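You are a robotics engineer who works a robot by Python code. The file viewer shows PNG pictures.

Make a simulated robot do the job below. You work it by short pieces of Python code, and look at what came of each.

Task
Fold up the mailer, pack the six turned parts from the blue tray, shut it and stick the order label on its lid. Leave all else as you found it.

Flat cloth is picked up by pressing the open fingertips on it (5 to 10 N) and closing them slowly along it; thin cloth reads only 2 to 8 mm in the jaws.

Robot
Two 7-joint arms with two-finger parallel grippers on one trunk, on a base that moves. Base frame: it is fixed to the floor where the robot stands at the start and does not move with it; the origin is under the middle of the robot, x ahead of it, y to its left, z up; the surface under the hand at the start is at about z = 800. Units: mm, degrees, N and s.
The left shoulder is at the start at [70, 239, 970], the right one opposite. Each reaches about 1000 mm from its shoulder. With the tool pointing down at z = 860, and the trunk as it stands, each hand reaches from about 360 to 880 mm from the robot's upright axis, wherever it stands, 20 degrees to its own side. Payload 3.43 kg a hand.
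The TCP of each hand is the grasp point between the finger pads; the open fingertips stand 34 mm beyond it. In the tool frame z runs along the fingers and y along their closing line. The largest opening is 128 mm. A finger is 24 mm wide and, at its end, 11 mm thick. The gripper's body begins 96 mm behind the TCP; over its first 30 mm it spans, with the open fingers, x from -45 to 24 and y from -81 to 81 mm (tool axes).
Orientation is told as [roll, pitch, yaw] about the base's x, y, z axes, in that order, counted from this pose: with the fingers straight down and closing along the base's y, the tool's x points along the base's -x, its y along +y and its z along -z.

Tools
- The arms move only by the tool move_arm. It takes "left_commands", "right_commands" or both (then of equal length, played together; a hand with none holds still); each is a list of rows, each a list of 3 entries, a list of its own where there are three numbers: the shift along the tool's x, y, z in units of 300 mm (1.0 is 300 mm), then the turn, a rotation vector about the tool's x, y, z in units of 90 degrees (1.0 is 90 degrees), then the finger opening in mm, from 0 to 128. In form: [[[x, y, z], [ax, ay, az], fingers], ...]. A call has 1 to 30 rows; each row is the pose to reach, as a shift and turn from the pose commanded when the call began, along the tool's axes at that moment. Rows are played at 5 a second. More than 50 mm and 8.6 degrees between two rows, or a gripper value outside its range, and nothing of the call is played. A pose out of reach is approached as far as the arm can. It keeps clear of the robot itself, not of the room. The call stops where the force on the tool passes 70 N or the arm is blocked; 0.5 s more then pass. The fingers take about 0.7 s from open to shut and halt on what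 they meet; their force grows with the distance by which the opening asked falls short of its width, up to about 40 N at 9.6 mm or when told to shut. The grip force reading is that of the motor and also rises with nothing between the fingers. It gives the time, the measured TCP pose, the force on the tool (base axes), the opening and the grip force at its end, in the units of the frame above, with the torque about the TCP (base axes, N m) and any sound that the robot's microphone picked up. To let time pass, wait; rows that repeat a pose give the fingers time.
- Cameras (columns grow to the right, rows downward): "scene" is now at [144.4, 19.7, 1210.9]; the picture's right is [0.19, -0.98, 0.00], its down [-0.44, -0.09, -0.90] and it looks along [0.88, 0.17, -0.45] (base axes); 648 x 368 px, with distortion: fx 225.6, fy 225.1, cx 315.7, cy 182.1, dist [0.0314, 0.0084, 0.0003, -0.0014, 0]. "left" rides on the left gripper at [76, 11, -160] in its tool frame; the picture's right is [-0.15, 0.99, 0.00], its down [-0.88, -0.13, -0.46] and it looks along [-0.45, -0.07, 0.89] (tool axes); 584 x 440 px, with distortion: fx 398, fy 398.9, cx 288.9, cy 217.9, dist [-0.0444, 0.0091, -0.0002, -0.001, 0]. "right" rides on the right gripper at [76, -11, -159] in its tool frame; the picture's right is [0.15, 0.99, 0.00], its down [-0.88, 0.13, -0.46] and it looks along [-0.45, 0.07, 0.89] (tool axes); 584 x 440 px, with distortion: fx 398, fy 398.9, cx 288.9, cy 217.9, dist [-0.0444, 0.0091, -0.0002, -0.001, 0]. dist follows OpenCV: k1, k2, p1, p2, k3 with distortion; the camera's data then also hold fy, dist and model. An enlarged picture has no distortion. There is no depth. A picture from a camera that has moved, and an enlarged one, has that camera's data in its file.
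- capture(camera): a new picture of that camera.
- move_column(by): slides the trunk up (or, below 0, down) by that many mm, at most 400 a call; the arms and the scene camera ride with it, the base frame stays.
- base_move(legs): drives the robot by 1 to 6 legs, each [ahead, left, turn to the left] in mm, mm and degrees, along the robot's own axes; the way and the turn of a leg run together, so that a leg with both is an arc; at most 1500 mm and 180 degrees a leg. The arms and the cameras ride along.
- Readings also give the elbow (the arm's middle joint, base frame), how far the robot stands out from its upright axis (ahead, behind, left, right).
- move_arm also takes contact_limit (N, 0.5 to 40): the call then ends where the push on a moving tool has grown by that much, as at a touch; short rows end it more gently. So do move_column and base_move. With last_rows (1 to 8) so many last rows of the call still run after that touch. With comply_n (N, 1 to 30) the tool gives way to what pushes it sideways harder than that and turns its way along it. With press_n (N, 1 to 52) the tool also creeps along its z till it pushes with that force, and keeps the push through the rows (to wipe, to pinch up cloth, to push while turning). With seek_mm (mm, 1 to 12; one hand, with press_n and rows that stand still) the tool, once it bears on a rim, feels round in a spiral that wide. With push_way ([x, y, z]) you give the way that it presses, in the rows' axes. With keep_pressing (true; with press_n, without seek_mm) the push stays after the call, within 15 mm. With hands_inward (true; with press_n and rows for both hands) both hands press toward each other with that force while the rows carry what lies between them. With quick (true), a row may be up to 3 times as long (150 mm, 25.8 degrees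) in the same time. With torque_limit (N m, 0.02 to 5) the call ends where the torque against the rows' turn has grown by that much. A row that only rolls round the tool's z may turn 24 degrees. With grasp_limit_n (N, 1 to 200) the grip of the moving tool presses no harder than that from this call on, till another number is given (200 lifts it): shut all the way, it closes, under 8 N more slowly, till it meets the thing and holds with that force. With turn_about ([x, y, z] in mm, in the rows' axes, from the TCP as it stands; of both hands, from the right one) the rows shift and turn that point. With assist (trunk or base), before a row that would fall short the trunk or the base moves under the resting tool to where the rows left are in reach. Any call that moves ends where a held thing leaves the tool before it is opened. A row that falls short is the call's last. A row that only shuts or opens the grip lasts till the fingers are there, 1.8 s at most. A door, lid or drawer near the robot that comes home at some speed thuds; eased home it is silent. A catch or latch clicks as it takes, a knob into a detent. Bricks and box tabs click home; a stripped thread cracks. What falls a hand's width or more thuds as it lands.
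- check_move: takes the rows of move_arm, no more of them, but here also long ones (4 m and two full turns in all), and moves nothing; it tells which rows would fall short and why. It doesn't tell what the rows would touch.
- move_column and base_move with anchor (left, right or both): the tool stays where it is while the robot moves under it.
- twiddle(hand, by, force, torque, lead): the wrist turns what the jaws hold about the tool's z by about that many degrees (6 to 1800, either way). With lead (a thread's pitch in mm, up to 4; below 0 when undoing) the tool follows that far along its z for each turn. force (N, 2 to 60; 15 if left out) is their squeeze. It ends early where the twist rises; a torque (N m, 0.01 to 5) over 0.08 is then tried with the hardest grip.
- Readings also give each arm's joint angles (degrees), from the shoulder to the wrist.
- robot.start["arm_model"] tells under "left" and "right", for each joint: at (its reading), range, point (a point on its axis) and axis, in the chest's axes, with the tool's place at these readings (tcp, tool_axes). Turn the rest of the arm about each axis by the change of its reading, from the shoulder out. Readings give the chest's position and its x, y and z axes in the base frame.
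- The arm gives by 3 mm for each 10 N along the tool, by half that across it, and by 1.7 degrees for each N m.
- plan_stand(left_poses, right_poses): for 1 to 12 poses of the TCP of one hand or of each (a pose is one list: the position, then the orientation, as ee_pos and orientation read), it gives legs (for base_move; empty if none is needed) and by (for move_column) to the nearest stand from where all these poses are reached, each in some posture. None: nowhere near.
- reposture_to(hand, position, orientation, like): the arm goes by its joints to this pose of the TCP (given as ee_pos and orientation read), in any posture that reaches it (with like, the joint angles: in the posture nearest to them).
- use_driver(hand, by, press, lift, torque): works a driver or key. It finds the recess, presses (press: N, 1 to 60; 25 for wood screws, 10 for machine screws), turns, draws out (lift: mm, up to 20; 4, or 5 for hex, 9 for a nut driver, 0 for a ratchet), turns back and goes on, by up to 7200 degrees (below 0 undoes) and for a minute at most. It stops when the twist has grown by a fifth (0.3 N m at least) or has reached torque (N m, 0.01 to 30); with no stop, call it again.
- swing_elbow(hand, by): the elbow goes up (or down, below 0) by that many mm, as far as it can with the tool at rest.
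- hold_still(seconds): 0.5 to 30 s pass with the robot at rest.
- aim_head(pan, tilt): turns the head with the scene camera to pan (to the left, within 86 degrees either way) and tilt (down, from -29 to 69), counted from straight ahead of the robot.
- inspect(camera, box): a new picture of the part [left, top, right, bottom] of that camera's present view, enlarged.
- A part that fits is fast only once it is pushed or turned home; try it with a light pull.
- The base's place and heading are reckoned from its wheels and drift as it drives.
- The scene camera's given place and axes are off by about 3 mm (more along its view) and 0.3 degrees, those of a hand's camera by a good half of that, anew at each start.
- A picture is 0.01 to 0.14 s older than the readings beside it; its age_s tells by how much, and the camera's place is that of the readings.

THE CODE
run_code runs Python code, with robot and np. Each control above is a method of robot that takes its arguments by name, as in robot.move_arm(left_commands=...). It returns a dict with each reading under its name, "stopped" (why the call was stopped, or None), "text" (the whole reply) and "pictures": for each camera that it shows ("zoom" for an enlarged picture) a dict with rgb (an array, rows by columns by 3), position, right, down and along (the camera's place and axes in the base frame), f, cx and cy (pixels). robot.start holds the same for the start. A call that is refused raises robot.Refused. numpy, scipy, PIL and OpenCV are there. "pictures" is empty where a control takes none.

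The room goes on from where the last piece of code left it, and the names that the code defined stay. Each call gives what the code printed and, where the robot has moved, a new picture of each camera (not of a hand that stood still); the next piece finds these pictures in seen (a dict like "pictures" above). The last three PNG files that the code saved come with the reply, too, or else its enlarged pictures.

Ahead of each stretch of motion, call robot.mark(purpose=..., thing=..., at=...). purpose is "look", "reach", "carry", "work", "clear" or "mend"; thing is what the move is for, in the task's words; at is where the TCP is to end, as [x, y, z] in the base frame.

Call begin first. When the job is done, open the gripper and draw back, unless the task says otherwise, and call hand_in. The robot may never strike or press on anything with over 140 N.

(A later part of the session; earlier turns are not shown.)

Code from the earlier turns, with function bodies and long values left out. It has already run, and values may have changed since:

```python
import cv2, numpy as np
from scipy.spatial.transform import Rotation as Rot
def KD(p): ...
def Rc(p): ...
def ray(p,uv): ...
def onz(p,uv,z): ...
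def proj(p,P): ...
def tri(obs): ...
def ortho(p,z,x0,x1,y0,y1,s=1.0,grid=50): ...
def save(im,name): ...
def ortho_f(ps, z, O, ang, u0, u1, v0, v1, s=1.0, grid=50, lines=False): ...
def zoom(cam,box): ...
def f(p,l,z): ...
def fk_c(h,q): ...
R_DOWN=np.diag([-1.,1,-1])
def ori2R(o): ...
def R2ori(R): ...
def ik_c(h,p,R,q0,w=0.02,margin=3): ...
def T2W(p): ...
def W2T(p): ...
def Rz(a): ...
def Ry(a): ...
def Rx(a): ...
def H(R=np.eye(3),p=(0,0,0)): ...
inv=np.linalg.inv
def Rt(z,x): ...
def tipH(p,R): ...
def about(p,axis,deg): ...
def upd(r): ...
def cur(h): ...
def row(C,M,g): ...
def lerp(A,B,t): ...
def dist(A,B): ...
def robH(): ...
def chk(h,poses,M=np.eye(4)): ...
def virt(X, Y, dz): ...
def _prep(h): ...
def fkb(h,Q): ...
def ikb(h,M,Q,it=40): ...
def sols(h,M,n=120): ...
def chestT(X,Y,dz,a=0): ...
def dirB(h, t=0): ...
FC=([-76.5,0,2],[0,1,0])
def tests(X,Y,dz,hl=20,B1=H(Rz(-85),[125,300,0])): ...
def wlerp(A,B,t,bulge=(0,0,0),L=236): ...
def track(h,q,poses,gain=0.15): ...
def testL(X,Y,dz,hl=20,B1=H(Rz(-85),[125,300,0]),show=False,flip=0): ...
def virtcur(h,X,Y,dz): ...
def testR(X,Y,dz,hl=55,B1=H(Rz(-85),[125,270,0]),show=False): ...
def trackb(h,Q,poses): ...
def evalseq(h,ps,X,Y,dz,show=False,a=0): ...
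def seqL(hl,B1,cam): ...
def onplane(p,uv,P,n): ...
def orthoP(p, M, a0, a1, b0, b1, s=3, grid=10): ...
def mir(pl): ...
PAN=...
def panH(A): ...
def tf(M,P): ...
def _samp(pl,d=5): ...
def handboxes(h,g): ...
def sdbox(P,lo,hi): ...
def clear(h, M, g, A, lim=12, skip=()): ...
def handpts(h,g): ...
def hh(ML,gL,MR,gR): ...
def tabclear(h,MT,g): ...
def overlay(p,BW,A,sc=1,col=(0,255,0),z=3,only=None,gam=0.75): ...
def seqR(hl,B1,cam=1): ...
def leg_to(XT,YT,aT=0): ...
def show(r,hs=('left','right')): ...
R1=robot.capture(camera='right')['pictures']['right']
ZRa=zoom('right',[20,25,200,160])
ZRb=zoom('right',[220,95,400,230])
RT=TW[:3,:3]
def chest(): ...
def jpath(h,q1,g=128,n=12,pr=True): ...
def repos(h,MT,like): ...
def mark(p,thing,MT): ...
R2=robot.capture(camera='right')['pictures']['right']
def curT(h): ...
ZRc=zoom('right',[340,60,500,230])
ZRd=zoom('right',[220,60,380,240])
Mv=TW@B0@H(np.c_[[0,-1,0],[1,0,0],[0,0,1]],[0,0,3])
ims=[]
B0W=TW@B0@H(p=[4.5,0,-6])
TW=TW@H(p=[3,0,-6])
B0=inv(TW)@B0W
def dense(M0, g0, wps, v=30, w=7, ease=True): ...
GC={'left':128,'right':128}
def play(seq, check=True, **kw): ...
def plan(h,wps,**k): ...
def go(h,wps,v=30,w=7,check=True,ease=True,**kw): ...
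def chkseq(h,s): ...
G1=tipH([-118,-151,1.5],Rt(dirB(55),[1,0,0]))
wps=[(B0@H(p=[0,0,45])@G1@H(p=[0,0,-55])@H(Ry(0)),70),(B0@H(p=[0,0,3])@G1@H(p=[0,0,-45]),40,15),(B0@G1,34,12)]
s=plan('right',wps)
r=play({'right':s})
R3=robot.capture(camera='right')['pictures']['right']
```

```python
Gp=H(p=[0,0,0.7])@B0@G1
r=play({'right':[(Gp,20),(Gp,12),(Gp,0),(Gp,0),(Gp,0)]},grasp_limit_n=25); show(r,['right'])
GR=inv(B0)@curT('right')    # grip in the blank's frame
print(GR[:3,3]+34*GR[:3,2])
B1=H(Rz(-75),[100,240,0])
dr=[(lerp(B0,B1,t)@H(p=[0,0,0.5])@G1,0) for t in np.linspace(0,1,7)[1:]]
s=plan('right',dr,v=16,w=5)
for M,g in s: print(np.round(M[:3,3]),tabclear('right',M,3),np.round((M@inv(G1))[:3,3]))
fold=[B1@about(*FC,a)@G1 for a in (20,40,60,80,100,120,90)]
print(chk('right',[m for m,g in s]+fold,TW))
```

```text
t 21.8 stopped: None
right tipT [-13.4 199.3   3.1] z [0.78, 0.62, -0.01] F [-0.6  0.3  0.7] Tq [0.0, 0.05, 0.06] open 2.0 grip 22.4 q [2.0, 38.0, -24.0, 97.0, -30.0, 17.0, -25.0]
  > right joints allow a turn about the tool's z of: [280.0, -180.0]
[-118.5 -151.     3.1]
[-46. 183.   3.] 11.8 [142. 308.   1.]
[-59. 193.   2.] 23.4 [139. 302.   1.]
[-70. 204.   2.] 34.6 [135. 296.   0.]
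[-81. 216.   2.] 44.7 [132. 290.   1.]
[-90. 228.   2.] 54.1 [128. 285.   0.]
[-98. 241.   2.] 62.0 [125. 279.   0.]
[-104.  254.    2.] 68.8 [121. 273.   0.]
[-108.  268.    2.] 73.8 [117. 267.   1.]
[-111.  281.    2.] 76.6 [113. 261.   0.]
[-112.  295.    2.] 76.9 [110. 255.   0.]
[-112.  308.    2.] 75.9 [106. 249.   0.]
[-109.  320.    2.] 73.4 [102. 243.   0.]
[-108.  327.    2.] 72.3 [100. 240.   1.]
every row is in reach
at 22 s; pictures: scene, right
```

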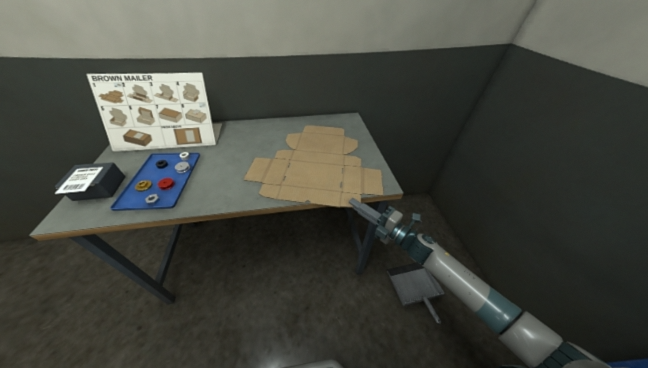

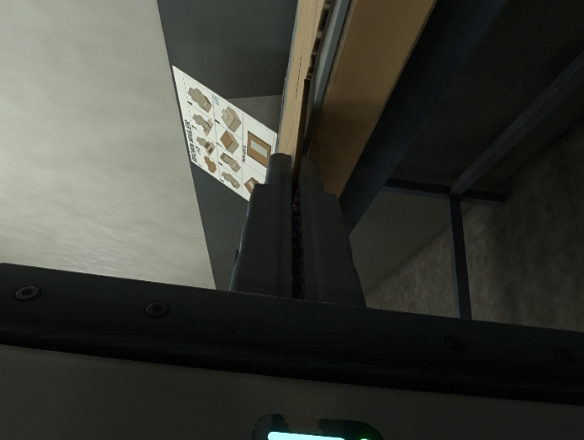

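```python
dr=[(lerp(B0,B1,t)@H(p=[0,0,1.5])@G1,0) for t in np.linspace(0,1,7)[1:]]
mark('carry','mailer blank',dr[-1][0])
r=go('right',dr,v=15,w=4.5); show(r,['right'])
def cap(c): return robot.capture(camera=c)['pictures'][c]
def zbox(cam,PW,m=10):
    p=cap(cam); uv=proj(p,PW); h,w=p['rgb'].shape[:2]
    lo=np.nanmin(uv,0)-m; hi=np.nanmax(uv,0)+m
    return zoom(cam,[max(0,lo[0]),max(0,lo[1]),min(w,hi[0]),min(h,hi[1])])
def boxpts(B,A,only=None):
    Hs=panH(A); return np.concatenate([tf(TW@B@Hs[n],np.c_[np.array(v[3]),np.zeros(len(v[3]))]) for n,v in PAN.items() if not only or n in only])
Bn=curT('right')@inv(GR); print(Bn[:3,3],R2ori(Bn[:3,:3]@R_DOWN))
Z=zbox('scene',boxpts(B1,{}),3); save(overlay(Z,TW@B1,{},1.8),'ov1.png')
```

```text
t 26.3 stopped: None
right tipT [-75.2 313.2   4.7] z [0.94, -0.34, 0.0] F [-0.4 -0.6 -0.6] Tq [-0.02, -0.03, -0.04] open 2.0 grip 22.2 q [-9.0, -5.0, -33.0, 103.0, -93.0, -51.0, -9.0]
  > right joints allow a turn about the tool's z of: [180.0, -130.0]
[101.6 238.3   2.9] [  0.3  -0.2 -74.9]
at 26 s; pictures: scene, right, ov1.png
```

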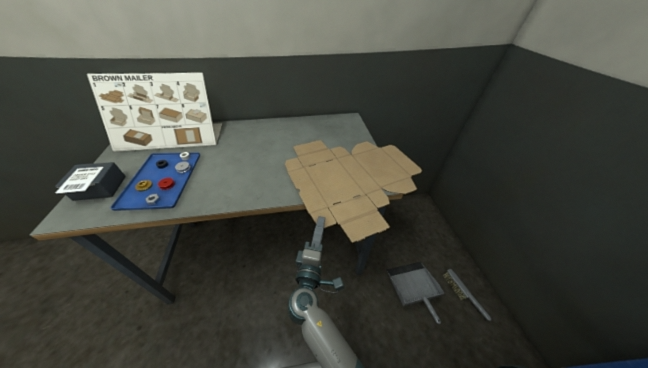

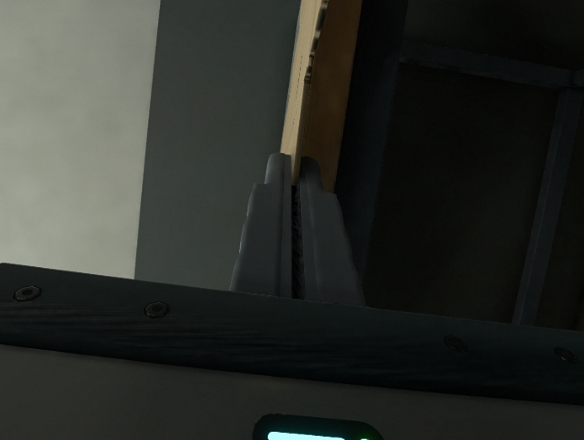

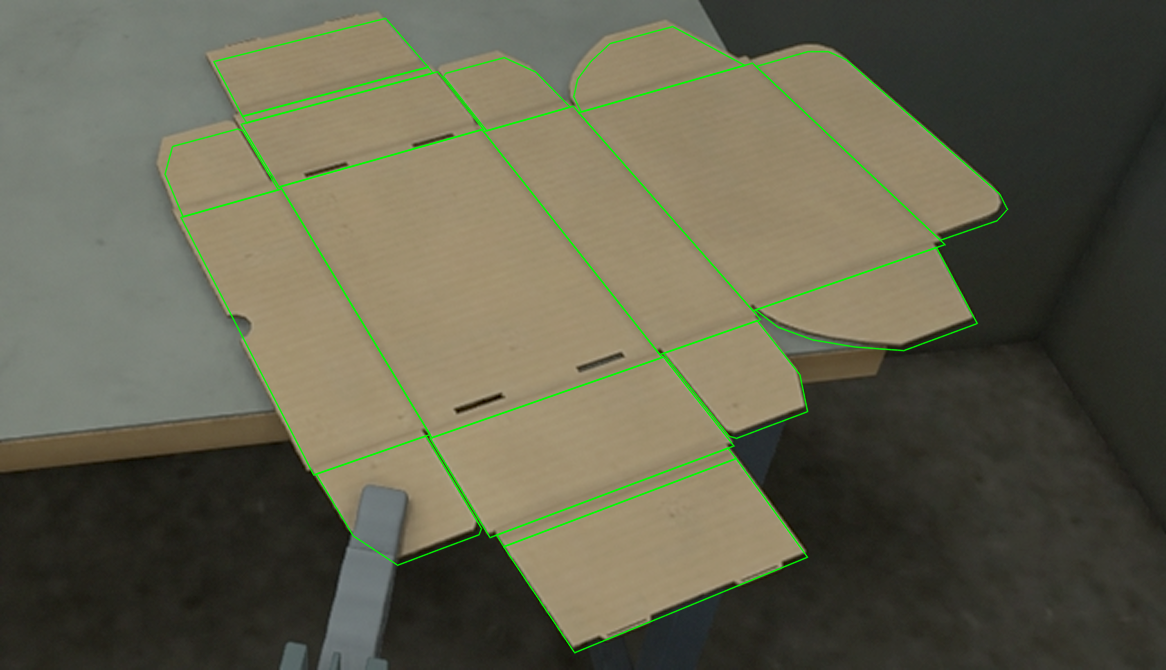

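```python
B1=H(Rz(-74.9),[101.6,238.3,0])
FC=([-76.5,0,2.5],[0,1,0]); BC=([76.5,0,2.5],[0,-1,0])
RHL=Rt(dirB(0,55),[0,0,-1])
def HLp(v,y,z): return tipH([v,y,z+3+12*np.cos(np.radians(55))],RHL)
HOV=B1@HLp(27,28,16)
A=curT('left'); via=B1@HLp(27,28,16)@H(p=[0,0,-110])
wl=[(wlerp(A,via,t,(60,0,0)),128*(1-t),42,8) for t in (.25,.5,.75,1)]+[(HOV,0,22)]
sl=plan('left',wl)
wr=[(B1@H(p=[0,0,1.0])@about(*FC,a)@G1,0) for a in range(10,116,15)]
sr=plan('right',wr,v=20,w=5.5)
print(len(sl),len(sr))
n=max(len(sl),len(sr)); sl2=sl+[sl[-1]]*(n-len(sl)); sr2=sr+[sr[-1]]*(n-len(sr))
for (ML,gl),(MR,gr) in zip(sl2,sr2):
    a=np.degrees(Rot.from_matrix((inv(B1)@MR@inv(G1))[:3,:3]).magnitude())
    print(np.round(ML[:3,3]),round(a),clear('left',inv(B1)@ML,gl,{'f':a},20),clear('right',inv(B1)@MR,3,{'f':a},8,['efR']),hh(ML,gl,MR,3))
print(robot.check_move(left_commands=[row(cur('left'),TW@M,g) for M,g in sl2],right_commands=[row(cur('right'),TW@M,g) for M,g in sr2])['text'])
print(chk('left',[m for m,g in sl]+[B1@HLp(27,28,-3)],TW))
```

```text
24 22
[-229.  829.  449.] 3 [] [] 481
[-200.  804.  433.] 8 [] [] 449
[-171.  780.  416.] 14 [] [] 421
[-142.  755.  400.] 19 [] [] 396
[-114.  730.  384.] 25 [] [] 375
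[-86. 704. 367.] 30 [] [] 358
[-62. 675. 350.] 36 [] [] 341
[-39. 646. 333.] 41 [] [] 324
[-15. 617. 316.] 47 [] [] 306
[  9. 588. 299.] 52 [] [] 289
[ 29. 556. 282.] 58 [] [] 272
[ 45. 523. 264.] 63 [] [] 257
[ 62. 490. 246.] 68 [] [] 248
[ 78. 456. 227.] 74 [] [] 230
[ 91. 422. 209.] 79 [] [] 211
[ 98. 386. 190.] 85 [] [] 192
[105. 350. 171.] 90 [] [] 179
[111. 314. 152.] 96 [] [] 173
[116. 292. 133.] 101 [] [] 169
[119. 280. 116.] 107 [] [] 166
[123. 268.  98.] 112 [] [] 153
[126. 256.  80.] 115 [] [] 140
[129. 244.  63.] 115 [] [] 128
[131. 238.  54.] 115 [('base', 'tip+', 16.1)] [] 123
every row is in reach
every row is in reach
at 26 s; pictures: scene
```

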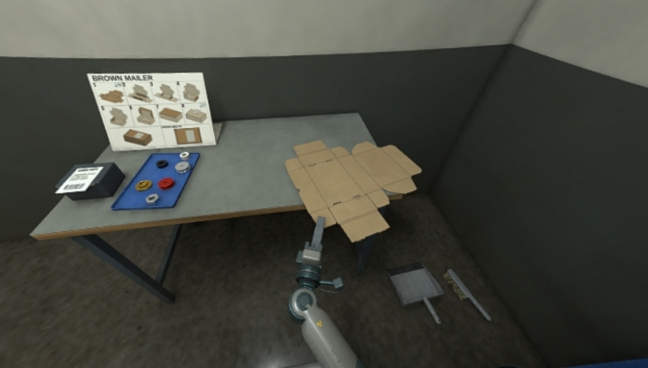

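```python
mark('work','mailer front wall',sr[-1][0])
r=play({'left':sl,'right':sr}); show(r)
A={'f':115}
Z=zbox('scene',boxpts(B1,A,['base','f','efR','efL','oR']),5); save(overlay(Z,TW@B1,A,1.6),'ov1.png')
save(overlay(cap('right'),TW@B1,A,1.5),'ov2.png'); save(overlay(cap('left'),TW@B1,A,1.5),'ov3.png')
```

```text
t 32.6 stopped: None
left tipT [132.5 217.4  26.9] z [0.15, -0.55, -0.82] F [-0.3 -0.  -0.2] Tq [0.01, 0.0, -0.01] open 0.2 grip 31.2 q [76.0, -5.0, -90.0, 39.0, 101.0, -51.0, -39.0]
right tipT [-60.4 255.2  40.3] z [0.73, 0.45, -0.52] F [ 0.6 -0.5  1.5] Tq [-0.18, 0.06, 0.05] open 2.0 grip 22.6 q [2.0, -6.0, 11.0, 129.0, 32.0, -84.0, -6.0]
  > left joints allow a turn about the tool's z of: [130.0, -220.0]
  > right joints allow a turn about the tool's z of: [10.0, -320.0]
at 33 s; pictures: scene, right, left, ov1.png, ov2.png, ov3.png
```

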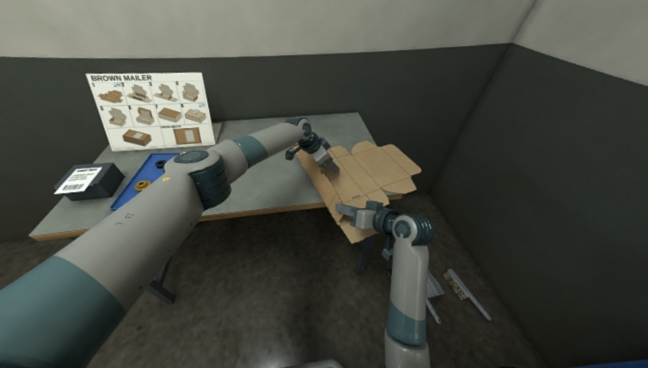

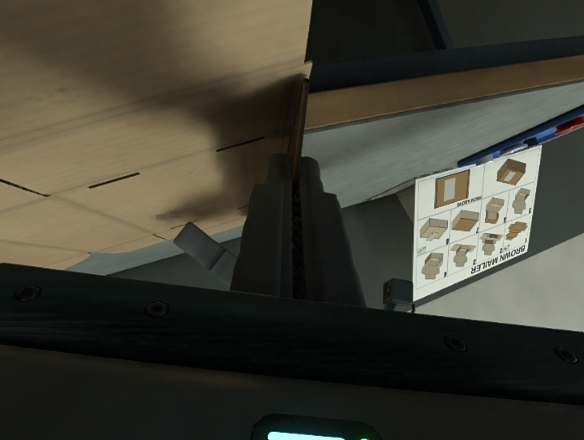

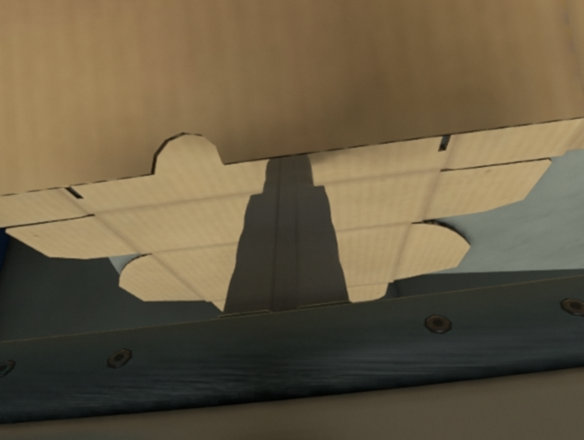

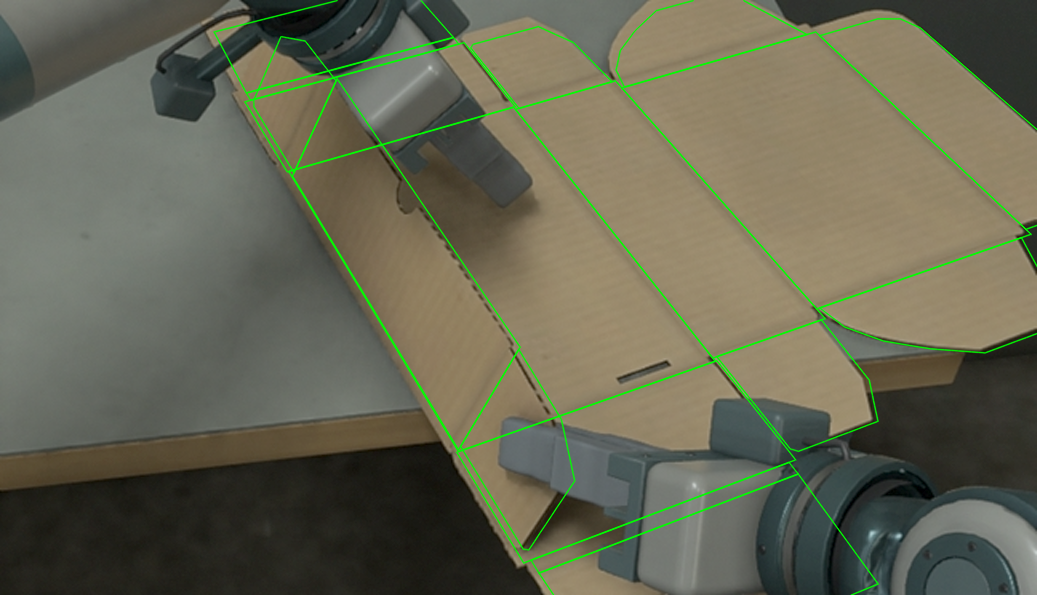

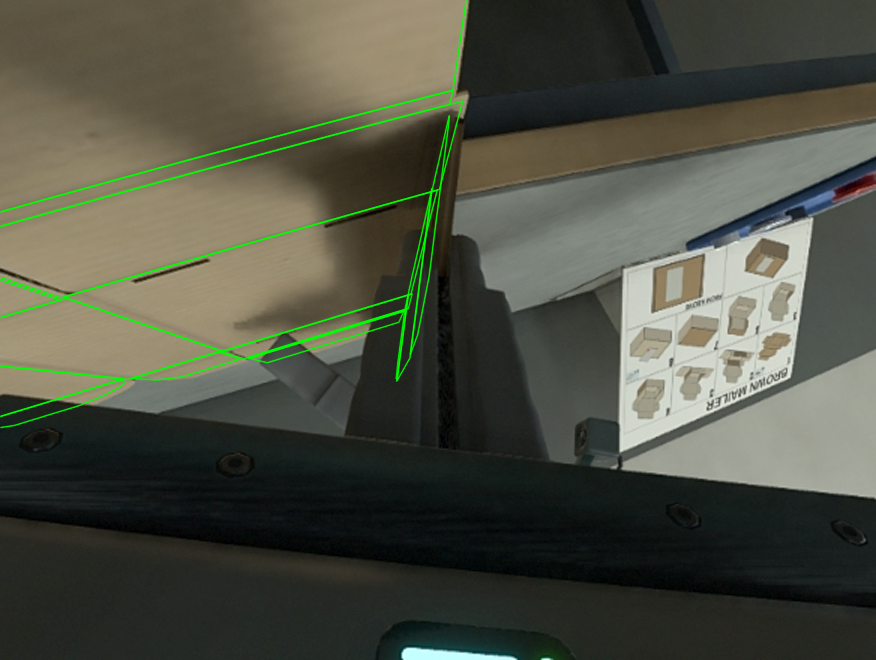

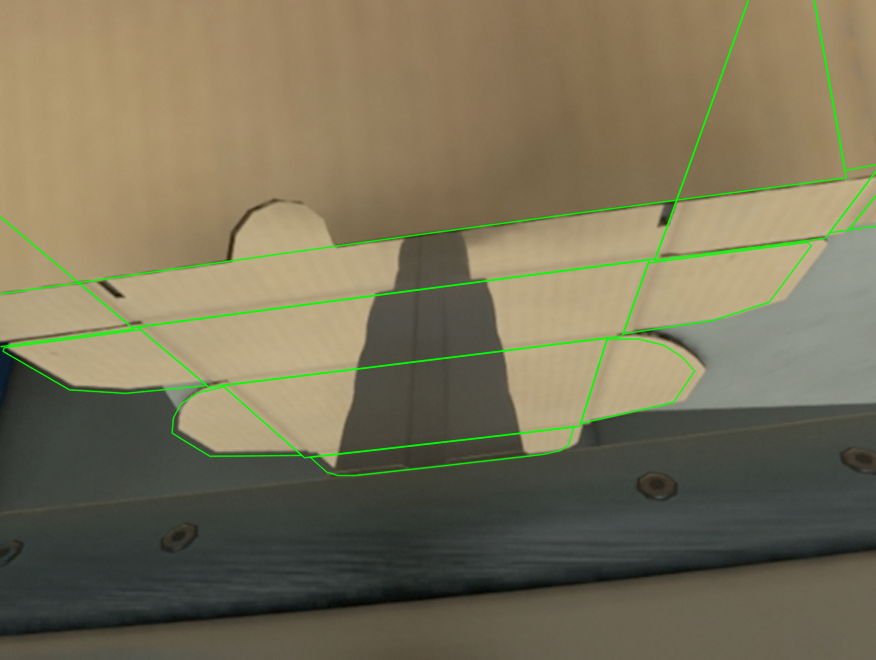

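```python
def press(h,f,pre=0,n=5,keep=True,way=(0,0,-1),g=None):
    C=cur(h); g=GC[h] if g is None else g; wW=RT@np.array(way,float)
    rows=[row(C,H(p=wW*pre*t)@C,g) for t in ([.5,1] if pre else [])]+[row(C,H(p=wW*pre)@C,g)]*n
    kw=dict(keep_pressing=True) if keep else {}
    return upd(robot.move_arm(**{h+'_commands':rows},press_n=f,push_way=list(map(float,C[:3,:3].T@wW)),**kw))
mark('work','mailer floor, held down',B1@HLp(27,28,0))
r=press('left',9,pre=8,n=4); show(r,['left'])
wr=[(B1@H(p=[0,0,1.0])@about(*FC,a)@G1,g) for a,g in ((108,12),(98,24),(88,40))]
mark('work','mailer front wall',wr[-1][0])
r=go('right',wr,v=10,w=4.5); show(r)
A={'f':90}
Z=zbox('scene',boxpts(B1,A,['base','f','efR','efL','oR']),5); save(overlay(Z,TW@B1,A,1.6),'ov1.png')
save(overlay(cap('right'),TW@B1,A,1.5),'ov2.png'); save(overlay(cap('left'),TW@B1,A,1.5),'ov3.png')
```

```text
t 34.0 stopped: None
left tipT [133.7 216.2  10.4] z [0.15, -0.56, -0.82] F [-1.4  0.4  9.2] Tq [-0.1, 0.0, -0.04] open 0.2 grip 30.7 q [74.0, -6.0, -88.0, 35.0, 101.0, -50.0, -42.0]
  > left joints allow a turn about the tool's z of: [130.0, -220.0]
t 36.7 stopped: None
left tipT [133.8 216.   10.3] z [0.15, -0.56, -0.81] F [-0.2 -1.1  9.4] Tq [-0.13, 0.0, 0.03] open 0.2 grip 31.1 q [74.0, -6.0, -88.0, 35.0, 101.0, -50.0, -42.0]
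right tipT [-62.3 275.2  46.1] z [0.8, 0.2, -0.57] F [-0.9  0.5  0.5] Tq [0.01, 0.0, 0.03] open 39.6 grip 0.6 q [0.0, -7.0, -4.0, 133.0, 4.0, -79.0, -15.0]
  > right joints allow a turn about the tool's z of: [0.0, -300.0]
at 37 s; pictures: scene, right, left, ov1.png, ov2.png, ov3.png
```

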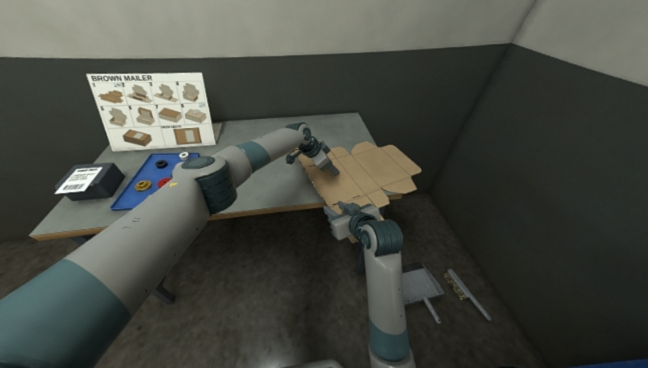

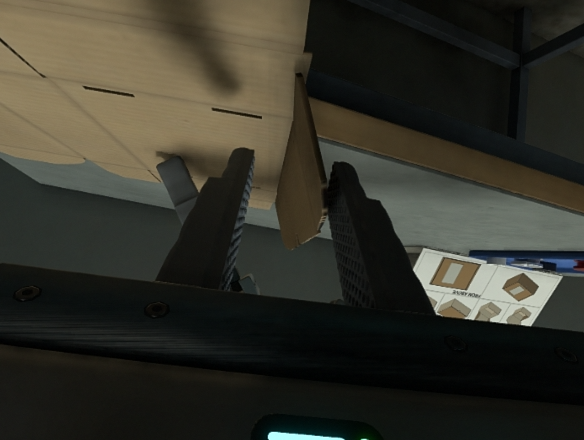

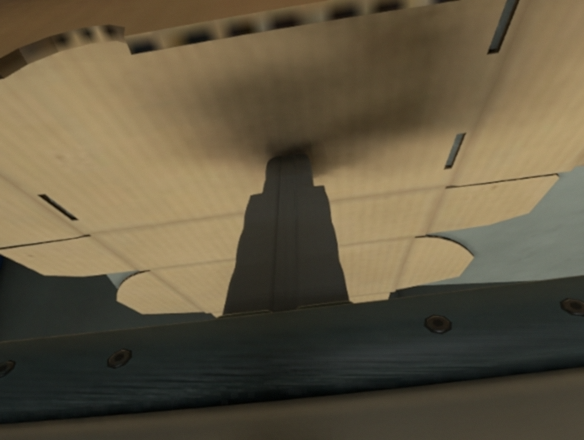

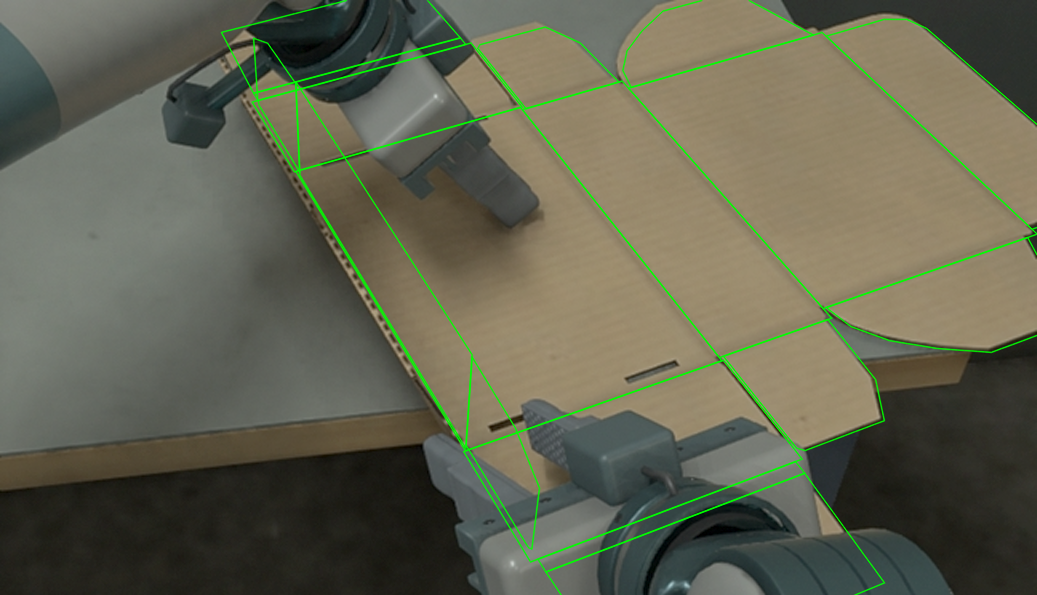

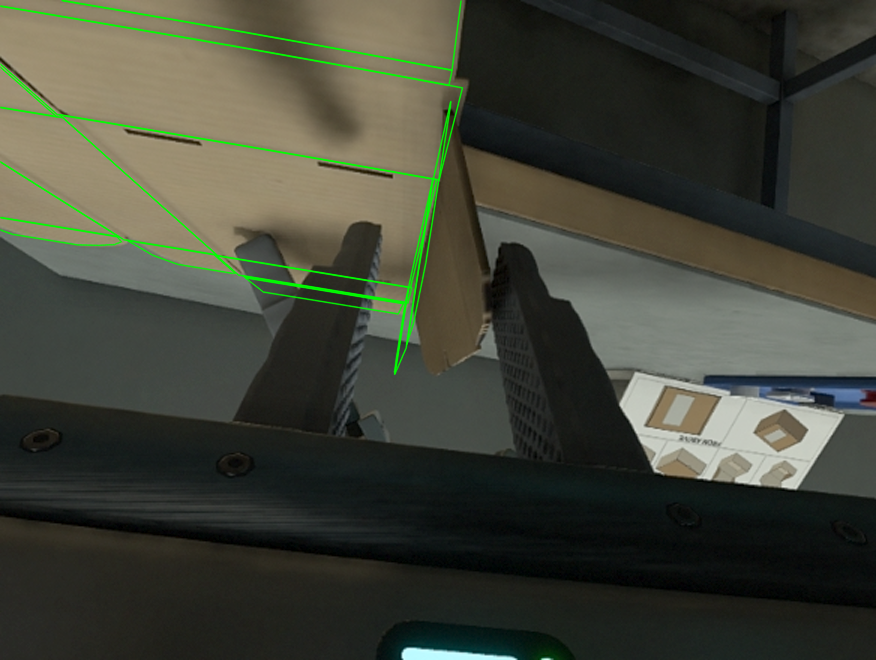

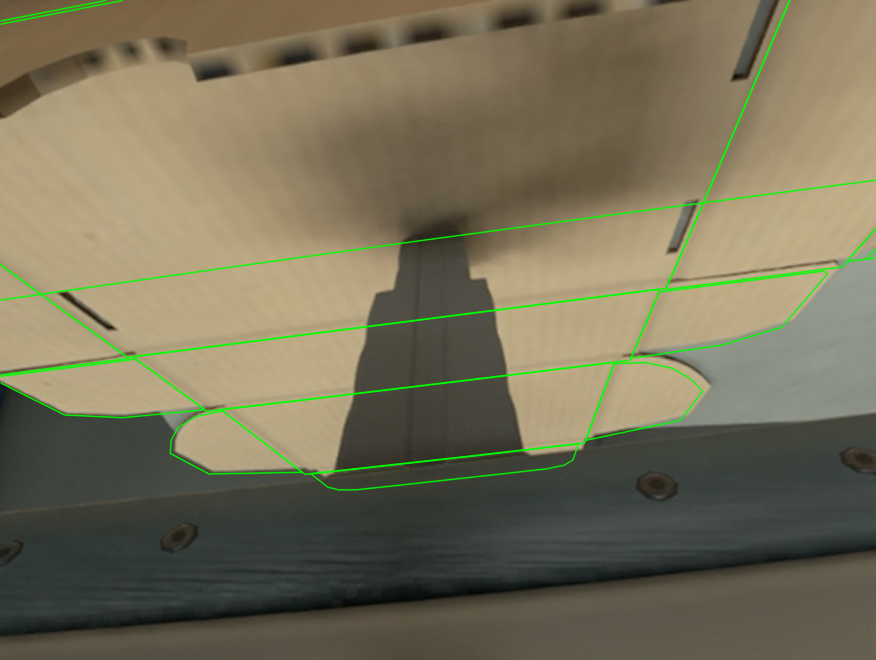

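```python
Lp=cap('left'); Rp=cap('right')
def fitang(p,B,A,name,pts_flat,uvs,rng_=(0,180),z=3):
    best=[]
    for a in np.arange(*rng_,0.25):
        A2=dict(A); A2[name]=a; M=TW@B@panH(A2)[name]
        q=proj(p,tf(M,np.c_[np.array(pts_flat,float),np.full(len(pts_flat),z)]))
        if len(q)==2 and len(uvs)!=2 or (len(q)==2 and isinstance(uvs,dict)): pass
        best.append((np.nan_to_num(np.min(np.linalg.norm(q[:,None]-np.array(uvs,float)[None],axis=2),axis=0).mean(),nan=1e9),a))
    return min(best)
edge=[(-148,y) for y in np.arange(-114,114,0.25)]
print(fitang(Lp,B1,{},'f',edge,[(131,54),(280,29),(430,4)],(40,130)))
Zz=zoom('right',[250,130,380,270]); save(overlay(Zz,TW@B1,{'f':72},1.5,gam=0.5,only=['f','efR']),'ov1.png')
```

```text
(np.float64(1.1601638914393337), np.float64(67.25))
at 37 s; pictures: ov1.png
```

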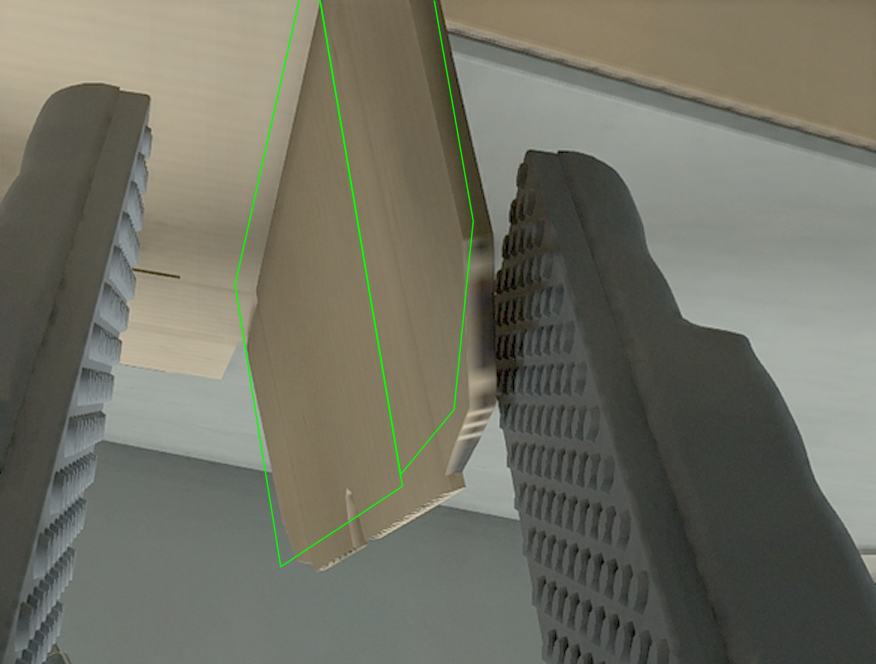

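```python
ML=inv(B1)@curT('left')
for a in (120,130,135,140,145,150,155):
    MR=H(p=[0,0,1.0])@about(*FC,a)@G1
    print(a,clear('left',ML,0,{'f':a},15,['base']),clear('right',MR,3,{'f':a},15,['efR']),hh(ML,0,MR,3))
print(chk('right',[B1@H(p=[0,0,1.0])@about(*FC,a)@G1 for a in (100,120,135,145,150)],TW))
```

```text
120 [('f', 'fin+', 13.2)] [] 114
130 [('f', 'fin+', 9.0)] [] 116
135 [('f', 'fin+', 7.7)] [('oR', 'tip-', 15.0)] 118
140 [('f', 'fin+', 6.9)] [('oR', 'tip-', 12.4), ('iR', 'body', 13.2)] 119
145 [('f', 'fin+', 6.7)] [('oR', 'tip-', 9.5), ('iR', 'body', 4.0)] 121
150 [('f', 'fin+', 7.1)] [('oR', 'tip-', 6.7), ('sR', 'fin-', 13.5), ('iR', 'body', -3.1)] 123
155 [('f', 'tip+', 7.9)] [('oR', 'tip-', 3.9), ('sR', 'fin-', 8.5), ('iR', 'body', -9.9)] 126
every row is in reach
at 37 s; pictures: scene
```

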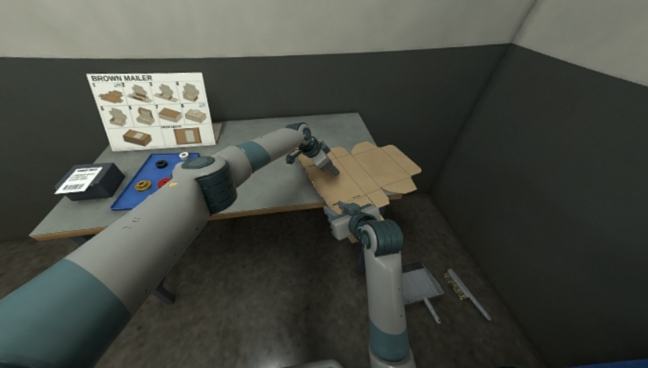

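```python
def FW(a): return B1@H(p=[-0.5,0,1.0])@about(*FC,a)@G1
mark('work','mailer front wall',FW(142))
r=go('right',[(FW(96),14),(FW(106),1),(FW(118),1),(FW(130),1),(FW(142),1)],v=12,w=6); show(r)
Lp=cap('left'); Rp=cap('right'); A={'f':142}
Z=zbox('scene',boxpts(B1,A,['base','f','efR','efL','oR']),5); save(overlay(Z,TW@B1,A,1.6),'ov1.png')
save(overlay(Lp,TW@B1,A,1.5),'ov3.png')
r=go('right',[(FW(130),1),(FW(118),10),(FW(104),26),(FW(90),40)],v=12,w=6); show(r)
A={'f':90}
save(overlay(cap('right'),TW@B1,A,1.5),'ov2.png')
```

```text
t 39.5 stopped: None
left tipT [133.8 216.3  10.5] z [0.15, -0.56, -0.82] F [-1.1 -0.2  9.9] Tq [-0.14, 0.02, 0.04] open 0.2 grip 31.2 q [74.0, -7.0, -88.0, 35.0, 101.0, -50.0, -42.0]
right tipT [-59.4 243.8  29.6] z [0.68, 0.64, -0.36] F [-1.   3.   4.9] Tq [-0.82, 0.02, 0.0] open 3.0 grip 25.5 q [4.0, -6.0, 23.0, 118.0, 54.0, -85.0, 0.0]
  > right joints allow a turn about the tool's z of: [20.0, -360.0]
t 42.2 stopped: None
left tipT [135.6 216.6  10.4] z [0.15, -0.56, -0.82] F [ 0.  -0.3  9.1] Tq [-0.09, -0.04, 0.0] open 0.2 grip 31.3 q [74.0, -7.0, -88.0, 35.0, 101.0, -50.0, -42.0]
right tipT [-62.3 272.5  46.4] z [0.79, 0.22, -0.58] F [0.2 0.8 0.3] Tq [-0.01, -0.0, 0.01] open 40.3 grip 0.3 q [1.0, -7.0, -3.0, 133.0, 7.0, -81.0, -13.0]
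  > right joints allow a turn about the tool's z of: [0.0, -300.0]
at 42 s; pictures: scene, right, ov1.png, ov3.png, ov2.png
```

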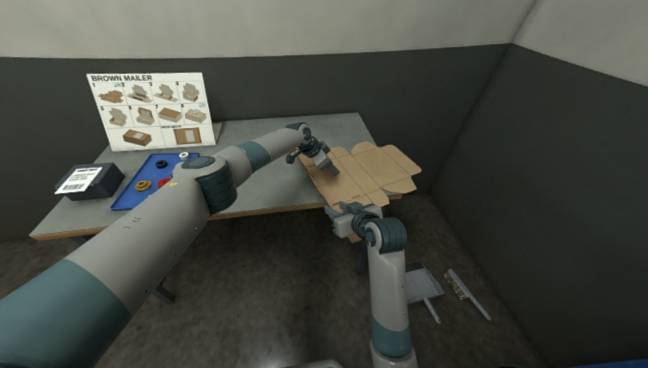

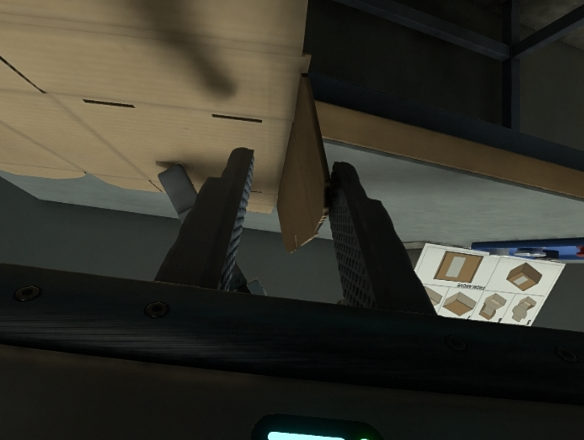

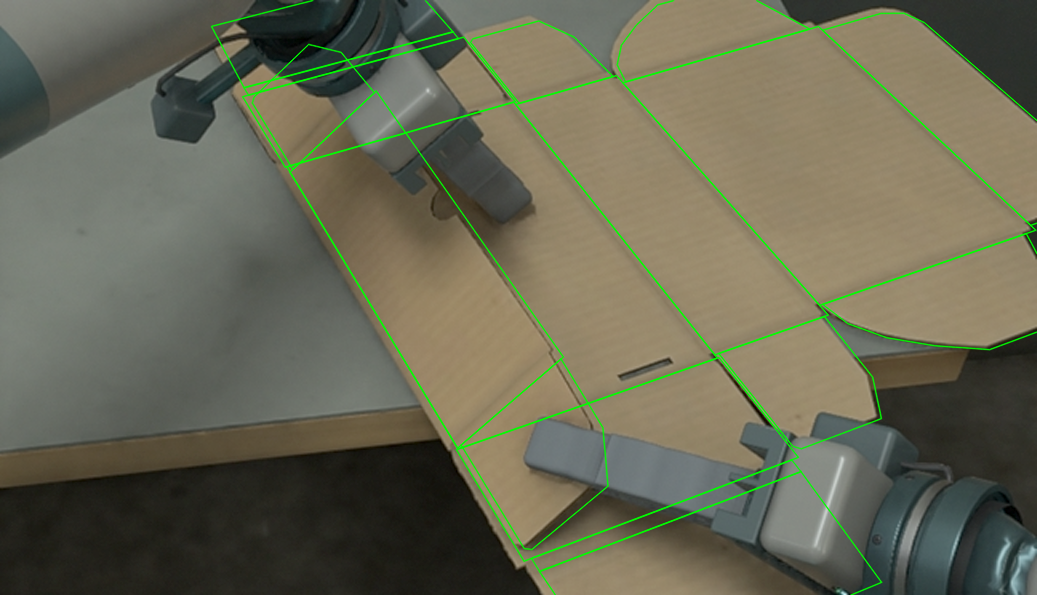

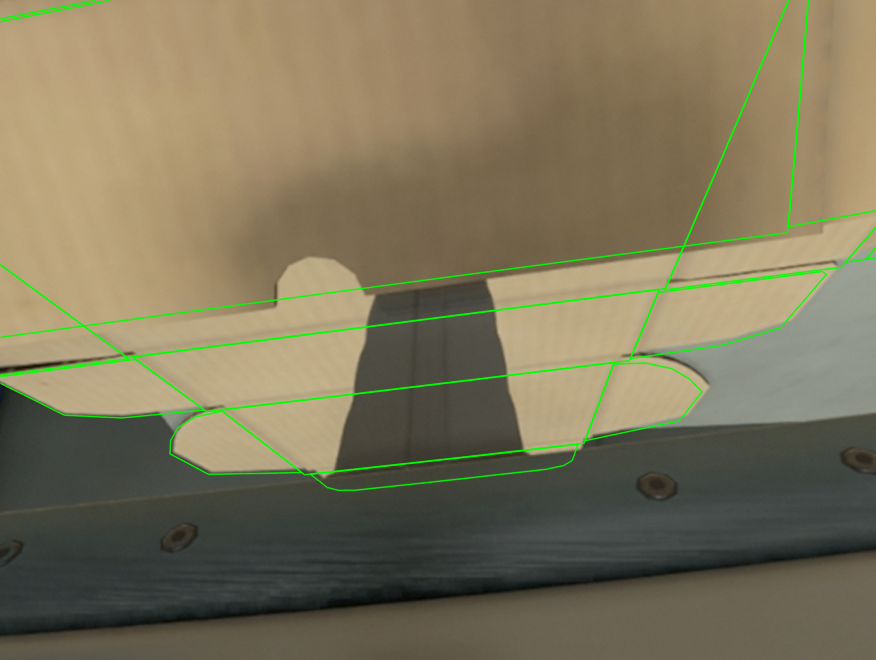

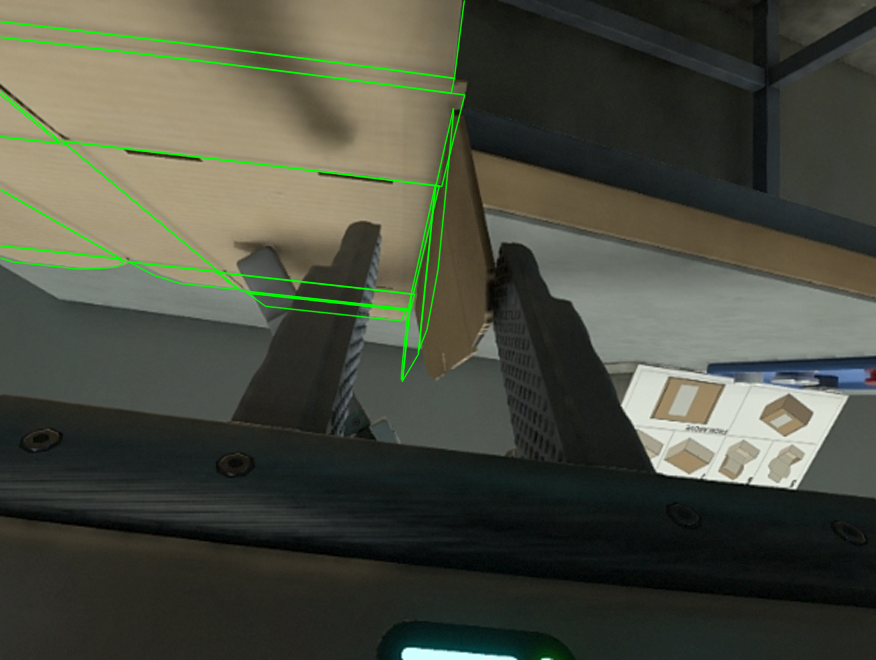

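```python
print('max',fitang(Lp,B1,{},'f',[(-148,114.5)],[(549,155)],(100,160)), fitang(Lp,B1,{},'f',[(-148,11)],[(244,197)],(100,160)))
save(np.hstack([Lp['rgb'],Rp['rgb']]),'ov2.png')
Lq=cap('left'); save(overlay(Lq,TW@B1,{'f':70},1.5),'ov3.png')
Zz=zoom('right',[250,130,380,270]); save(overlay(Zz,TW@B1,{'f':72},1.5,gam=0.5,only=['f','efR']),'ov1.png')
```

```text
max (np.float64(8.288480564680997), np.float64(130.5)) (np.float64(1.876200618411194), np.float64(137.75))
at 42 s; pictures: ov2.png, ov3.png, ov1.png
```

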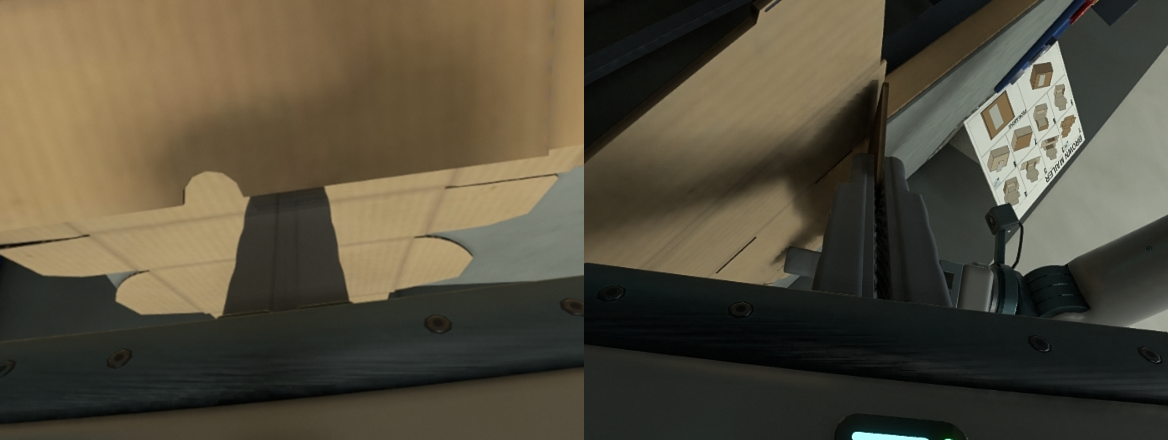

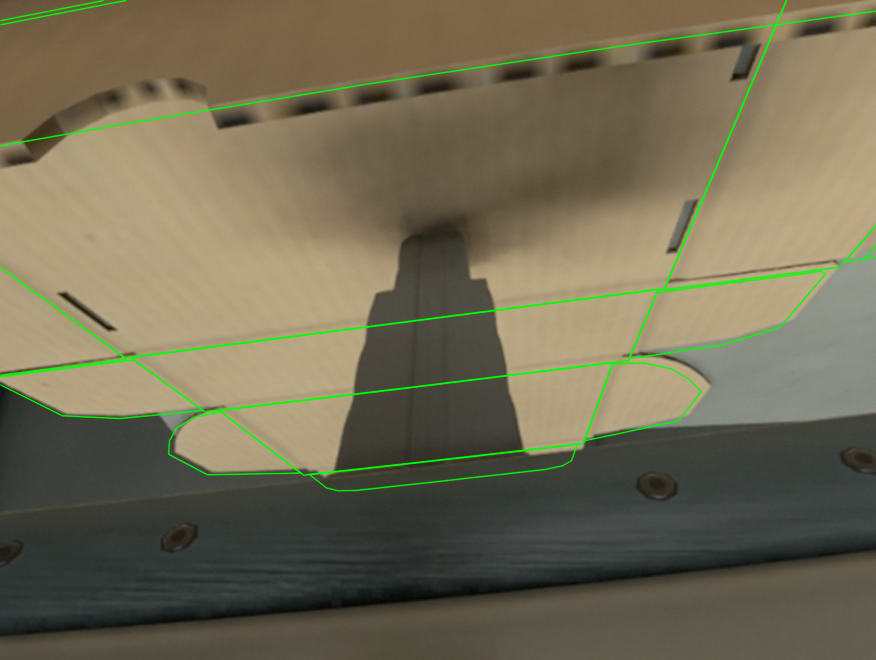

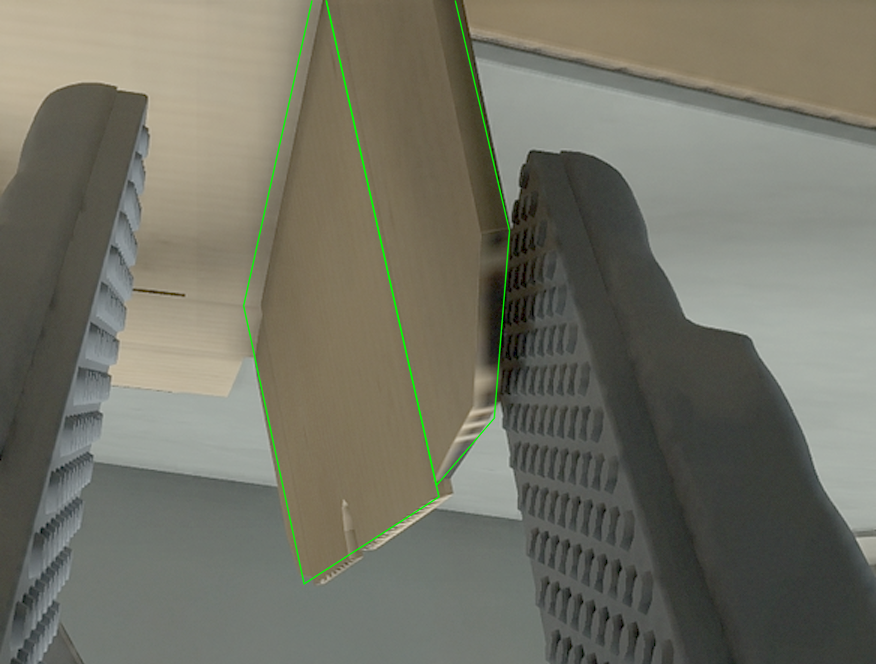

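```python
def tipverts(g,sg):
    a=g/2
    ys={1:[a,a+10.5],-1:[-a,-a-10.5],0:[-a-10.5,a+10.5]}[sg]
    return np.array([[x,y,34] for x in (-11.5,11.5) for y in ys],float)
def pushpose(Hp,pt,R,g,sg,side=-1,gap=0):
    # fingertip against a panel's face (side -1: outer, +1: inner); pt: flat coordinates where the tip's middle bears
    V=tipverts(g,sg)@R.T; n=Hp[:3,2]*side; P=tf(Hp,[pt[0],pt[1],1.5+1.5*side])[0]
    c=V.mean(0); d=(V-c)@n
    return H(R,P-c+n*(gap-d.min()))
MR0=inv(B1)@curT('right'); ML=inv(B1)@curT('left')
print(MR0[:3,:3].round(2))
sg=1 if (MR0[:3,1]@[-1,0,0])>0 else -1; print('outer finger',sg)
wps=[];As=[]
for al,th,r_,hd in ((8,73,46,90),(30,75,50,88),(55,75,52,86),(80,73,52,88),(100,71,52,94),(118,69,52,100),(134,67,52,104)):
    A={'f':th,'efR':al}; Rr=Rt(dirB(hd,32),[0,0,-1])
    M=pushpose(panH(A)['efR'],(-76.5-42,-114.5-r_),Rr,40,sg); wps.append((B1@M,40)); As.append(A)
    print(al,np.round(M[:3,3]+34*M[:3,2]),clear('right',M,40,A,10),hh(ML,0,M,40),clear('left',ML,0,A,15,['base']))
print(np.round(MR0[:3,3]+34*MR0[:3,2]))
print(chk('right',[w[0] for w in wps],TW))
```

```text
[[-0.  -1.  -0. ]
 [-0.6  0.   0.8]
 [-0.8  0.  -0.6]]
outer finger 1
8 [ -67. -161.   41.] [('efR', 'tip+', -0.7)] 129 []
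30 [ -47. -164.   46.] [('efR', 'tip+', 1.0)] 128 []
55 [ -27. -155.   51.] [('efR', 'tip+', 0.3)] 116 []
80 [ -16. -133.   56.] [('efR', 'tip+', 0.2)] 96 []
100 [ -15. -111.   58.] [('efR', 'tip+', 0.5)] 79 []
118 [-21. -92.  58.] [('efR', 'tip+', 0.2)] 64 []
134 [-30. -77.  57.] [('efR', 'tip+', 0.7)] 54 []
[ -76. -149.   46.]
every row is in reach
at 42 s; pictures: scene
```

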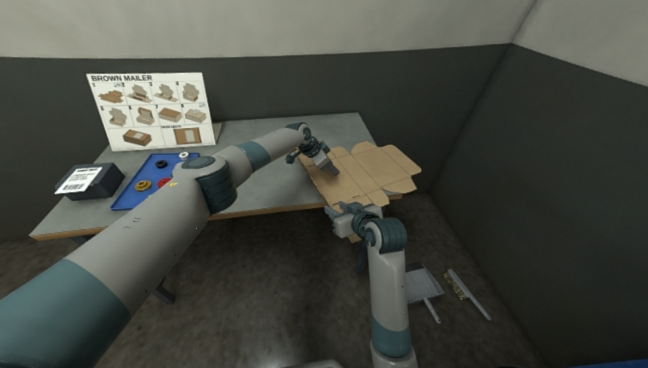

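```python
mark('work','mailer front right ear',wps[-1][0])
r=go('right',wps,v=12,w=5); show(r)
A={'f':67,'efR':134}
Z=zbox('scene',boxpts(B1,A,['base','f','efR','efL','oR']),5); save(overlay(Z,TW@B1,A,1.6),'ov1.png')
save(overlay(cap('right'),TW@B1,A,1.5),'ov2.png'); save(overlay(cap('left'),TW@B1,A,1.5),'ov3.png')
```

```text
t 45.3 stopped: None
left tipT [135.6 216.4  10.4] z [0.15, -0.56, -0.82] F [ 0.4 -0.4 10.1] Tq [-0.1, -0.06, -0.01] open 0.2 grip 30.8 q [74.0, -7.0, -88.0, 35.0, 101.0, -50.0, -42.0]
right tipT [ 19.7 245.6  55.8] z [0.74, 0.41, -0.53] F [-1.1 -0.3  0.8] Tq [0.03, -0.02, 0.05] open 40.3 grip 0.2 q [12.0, 5.0, 1.0, 118.0, 31.0, -76.0, -22.0]
  > right joints allow a turn about the tool's z of: [40.0, -300.0]
at 45 s; pictures: scene, right, ov1.png, ov2.png, ov3.png
```

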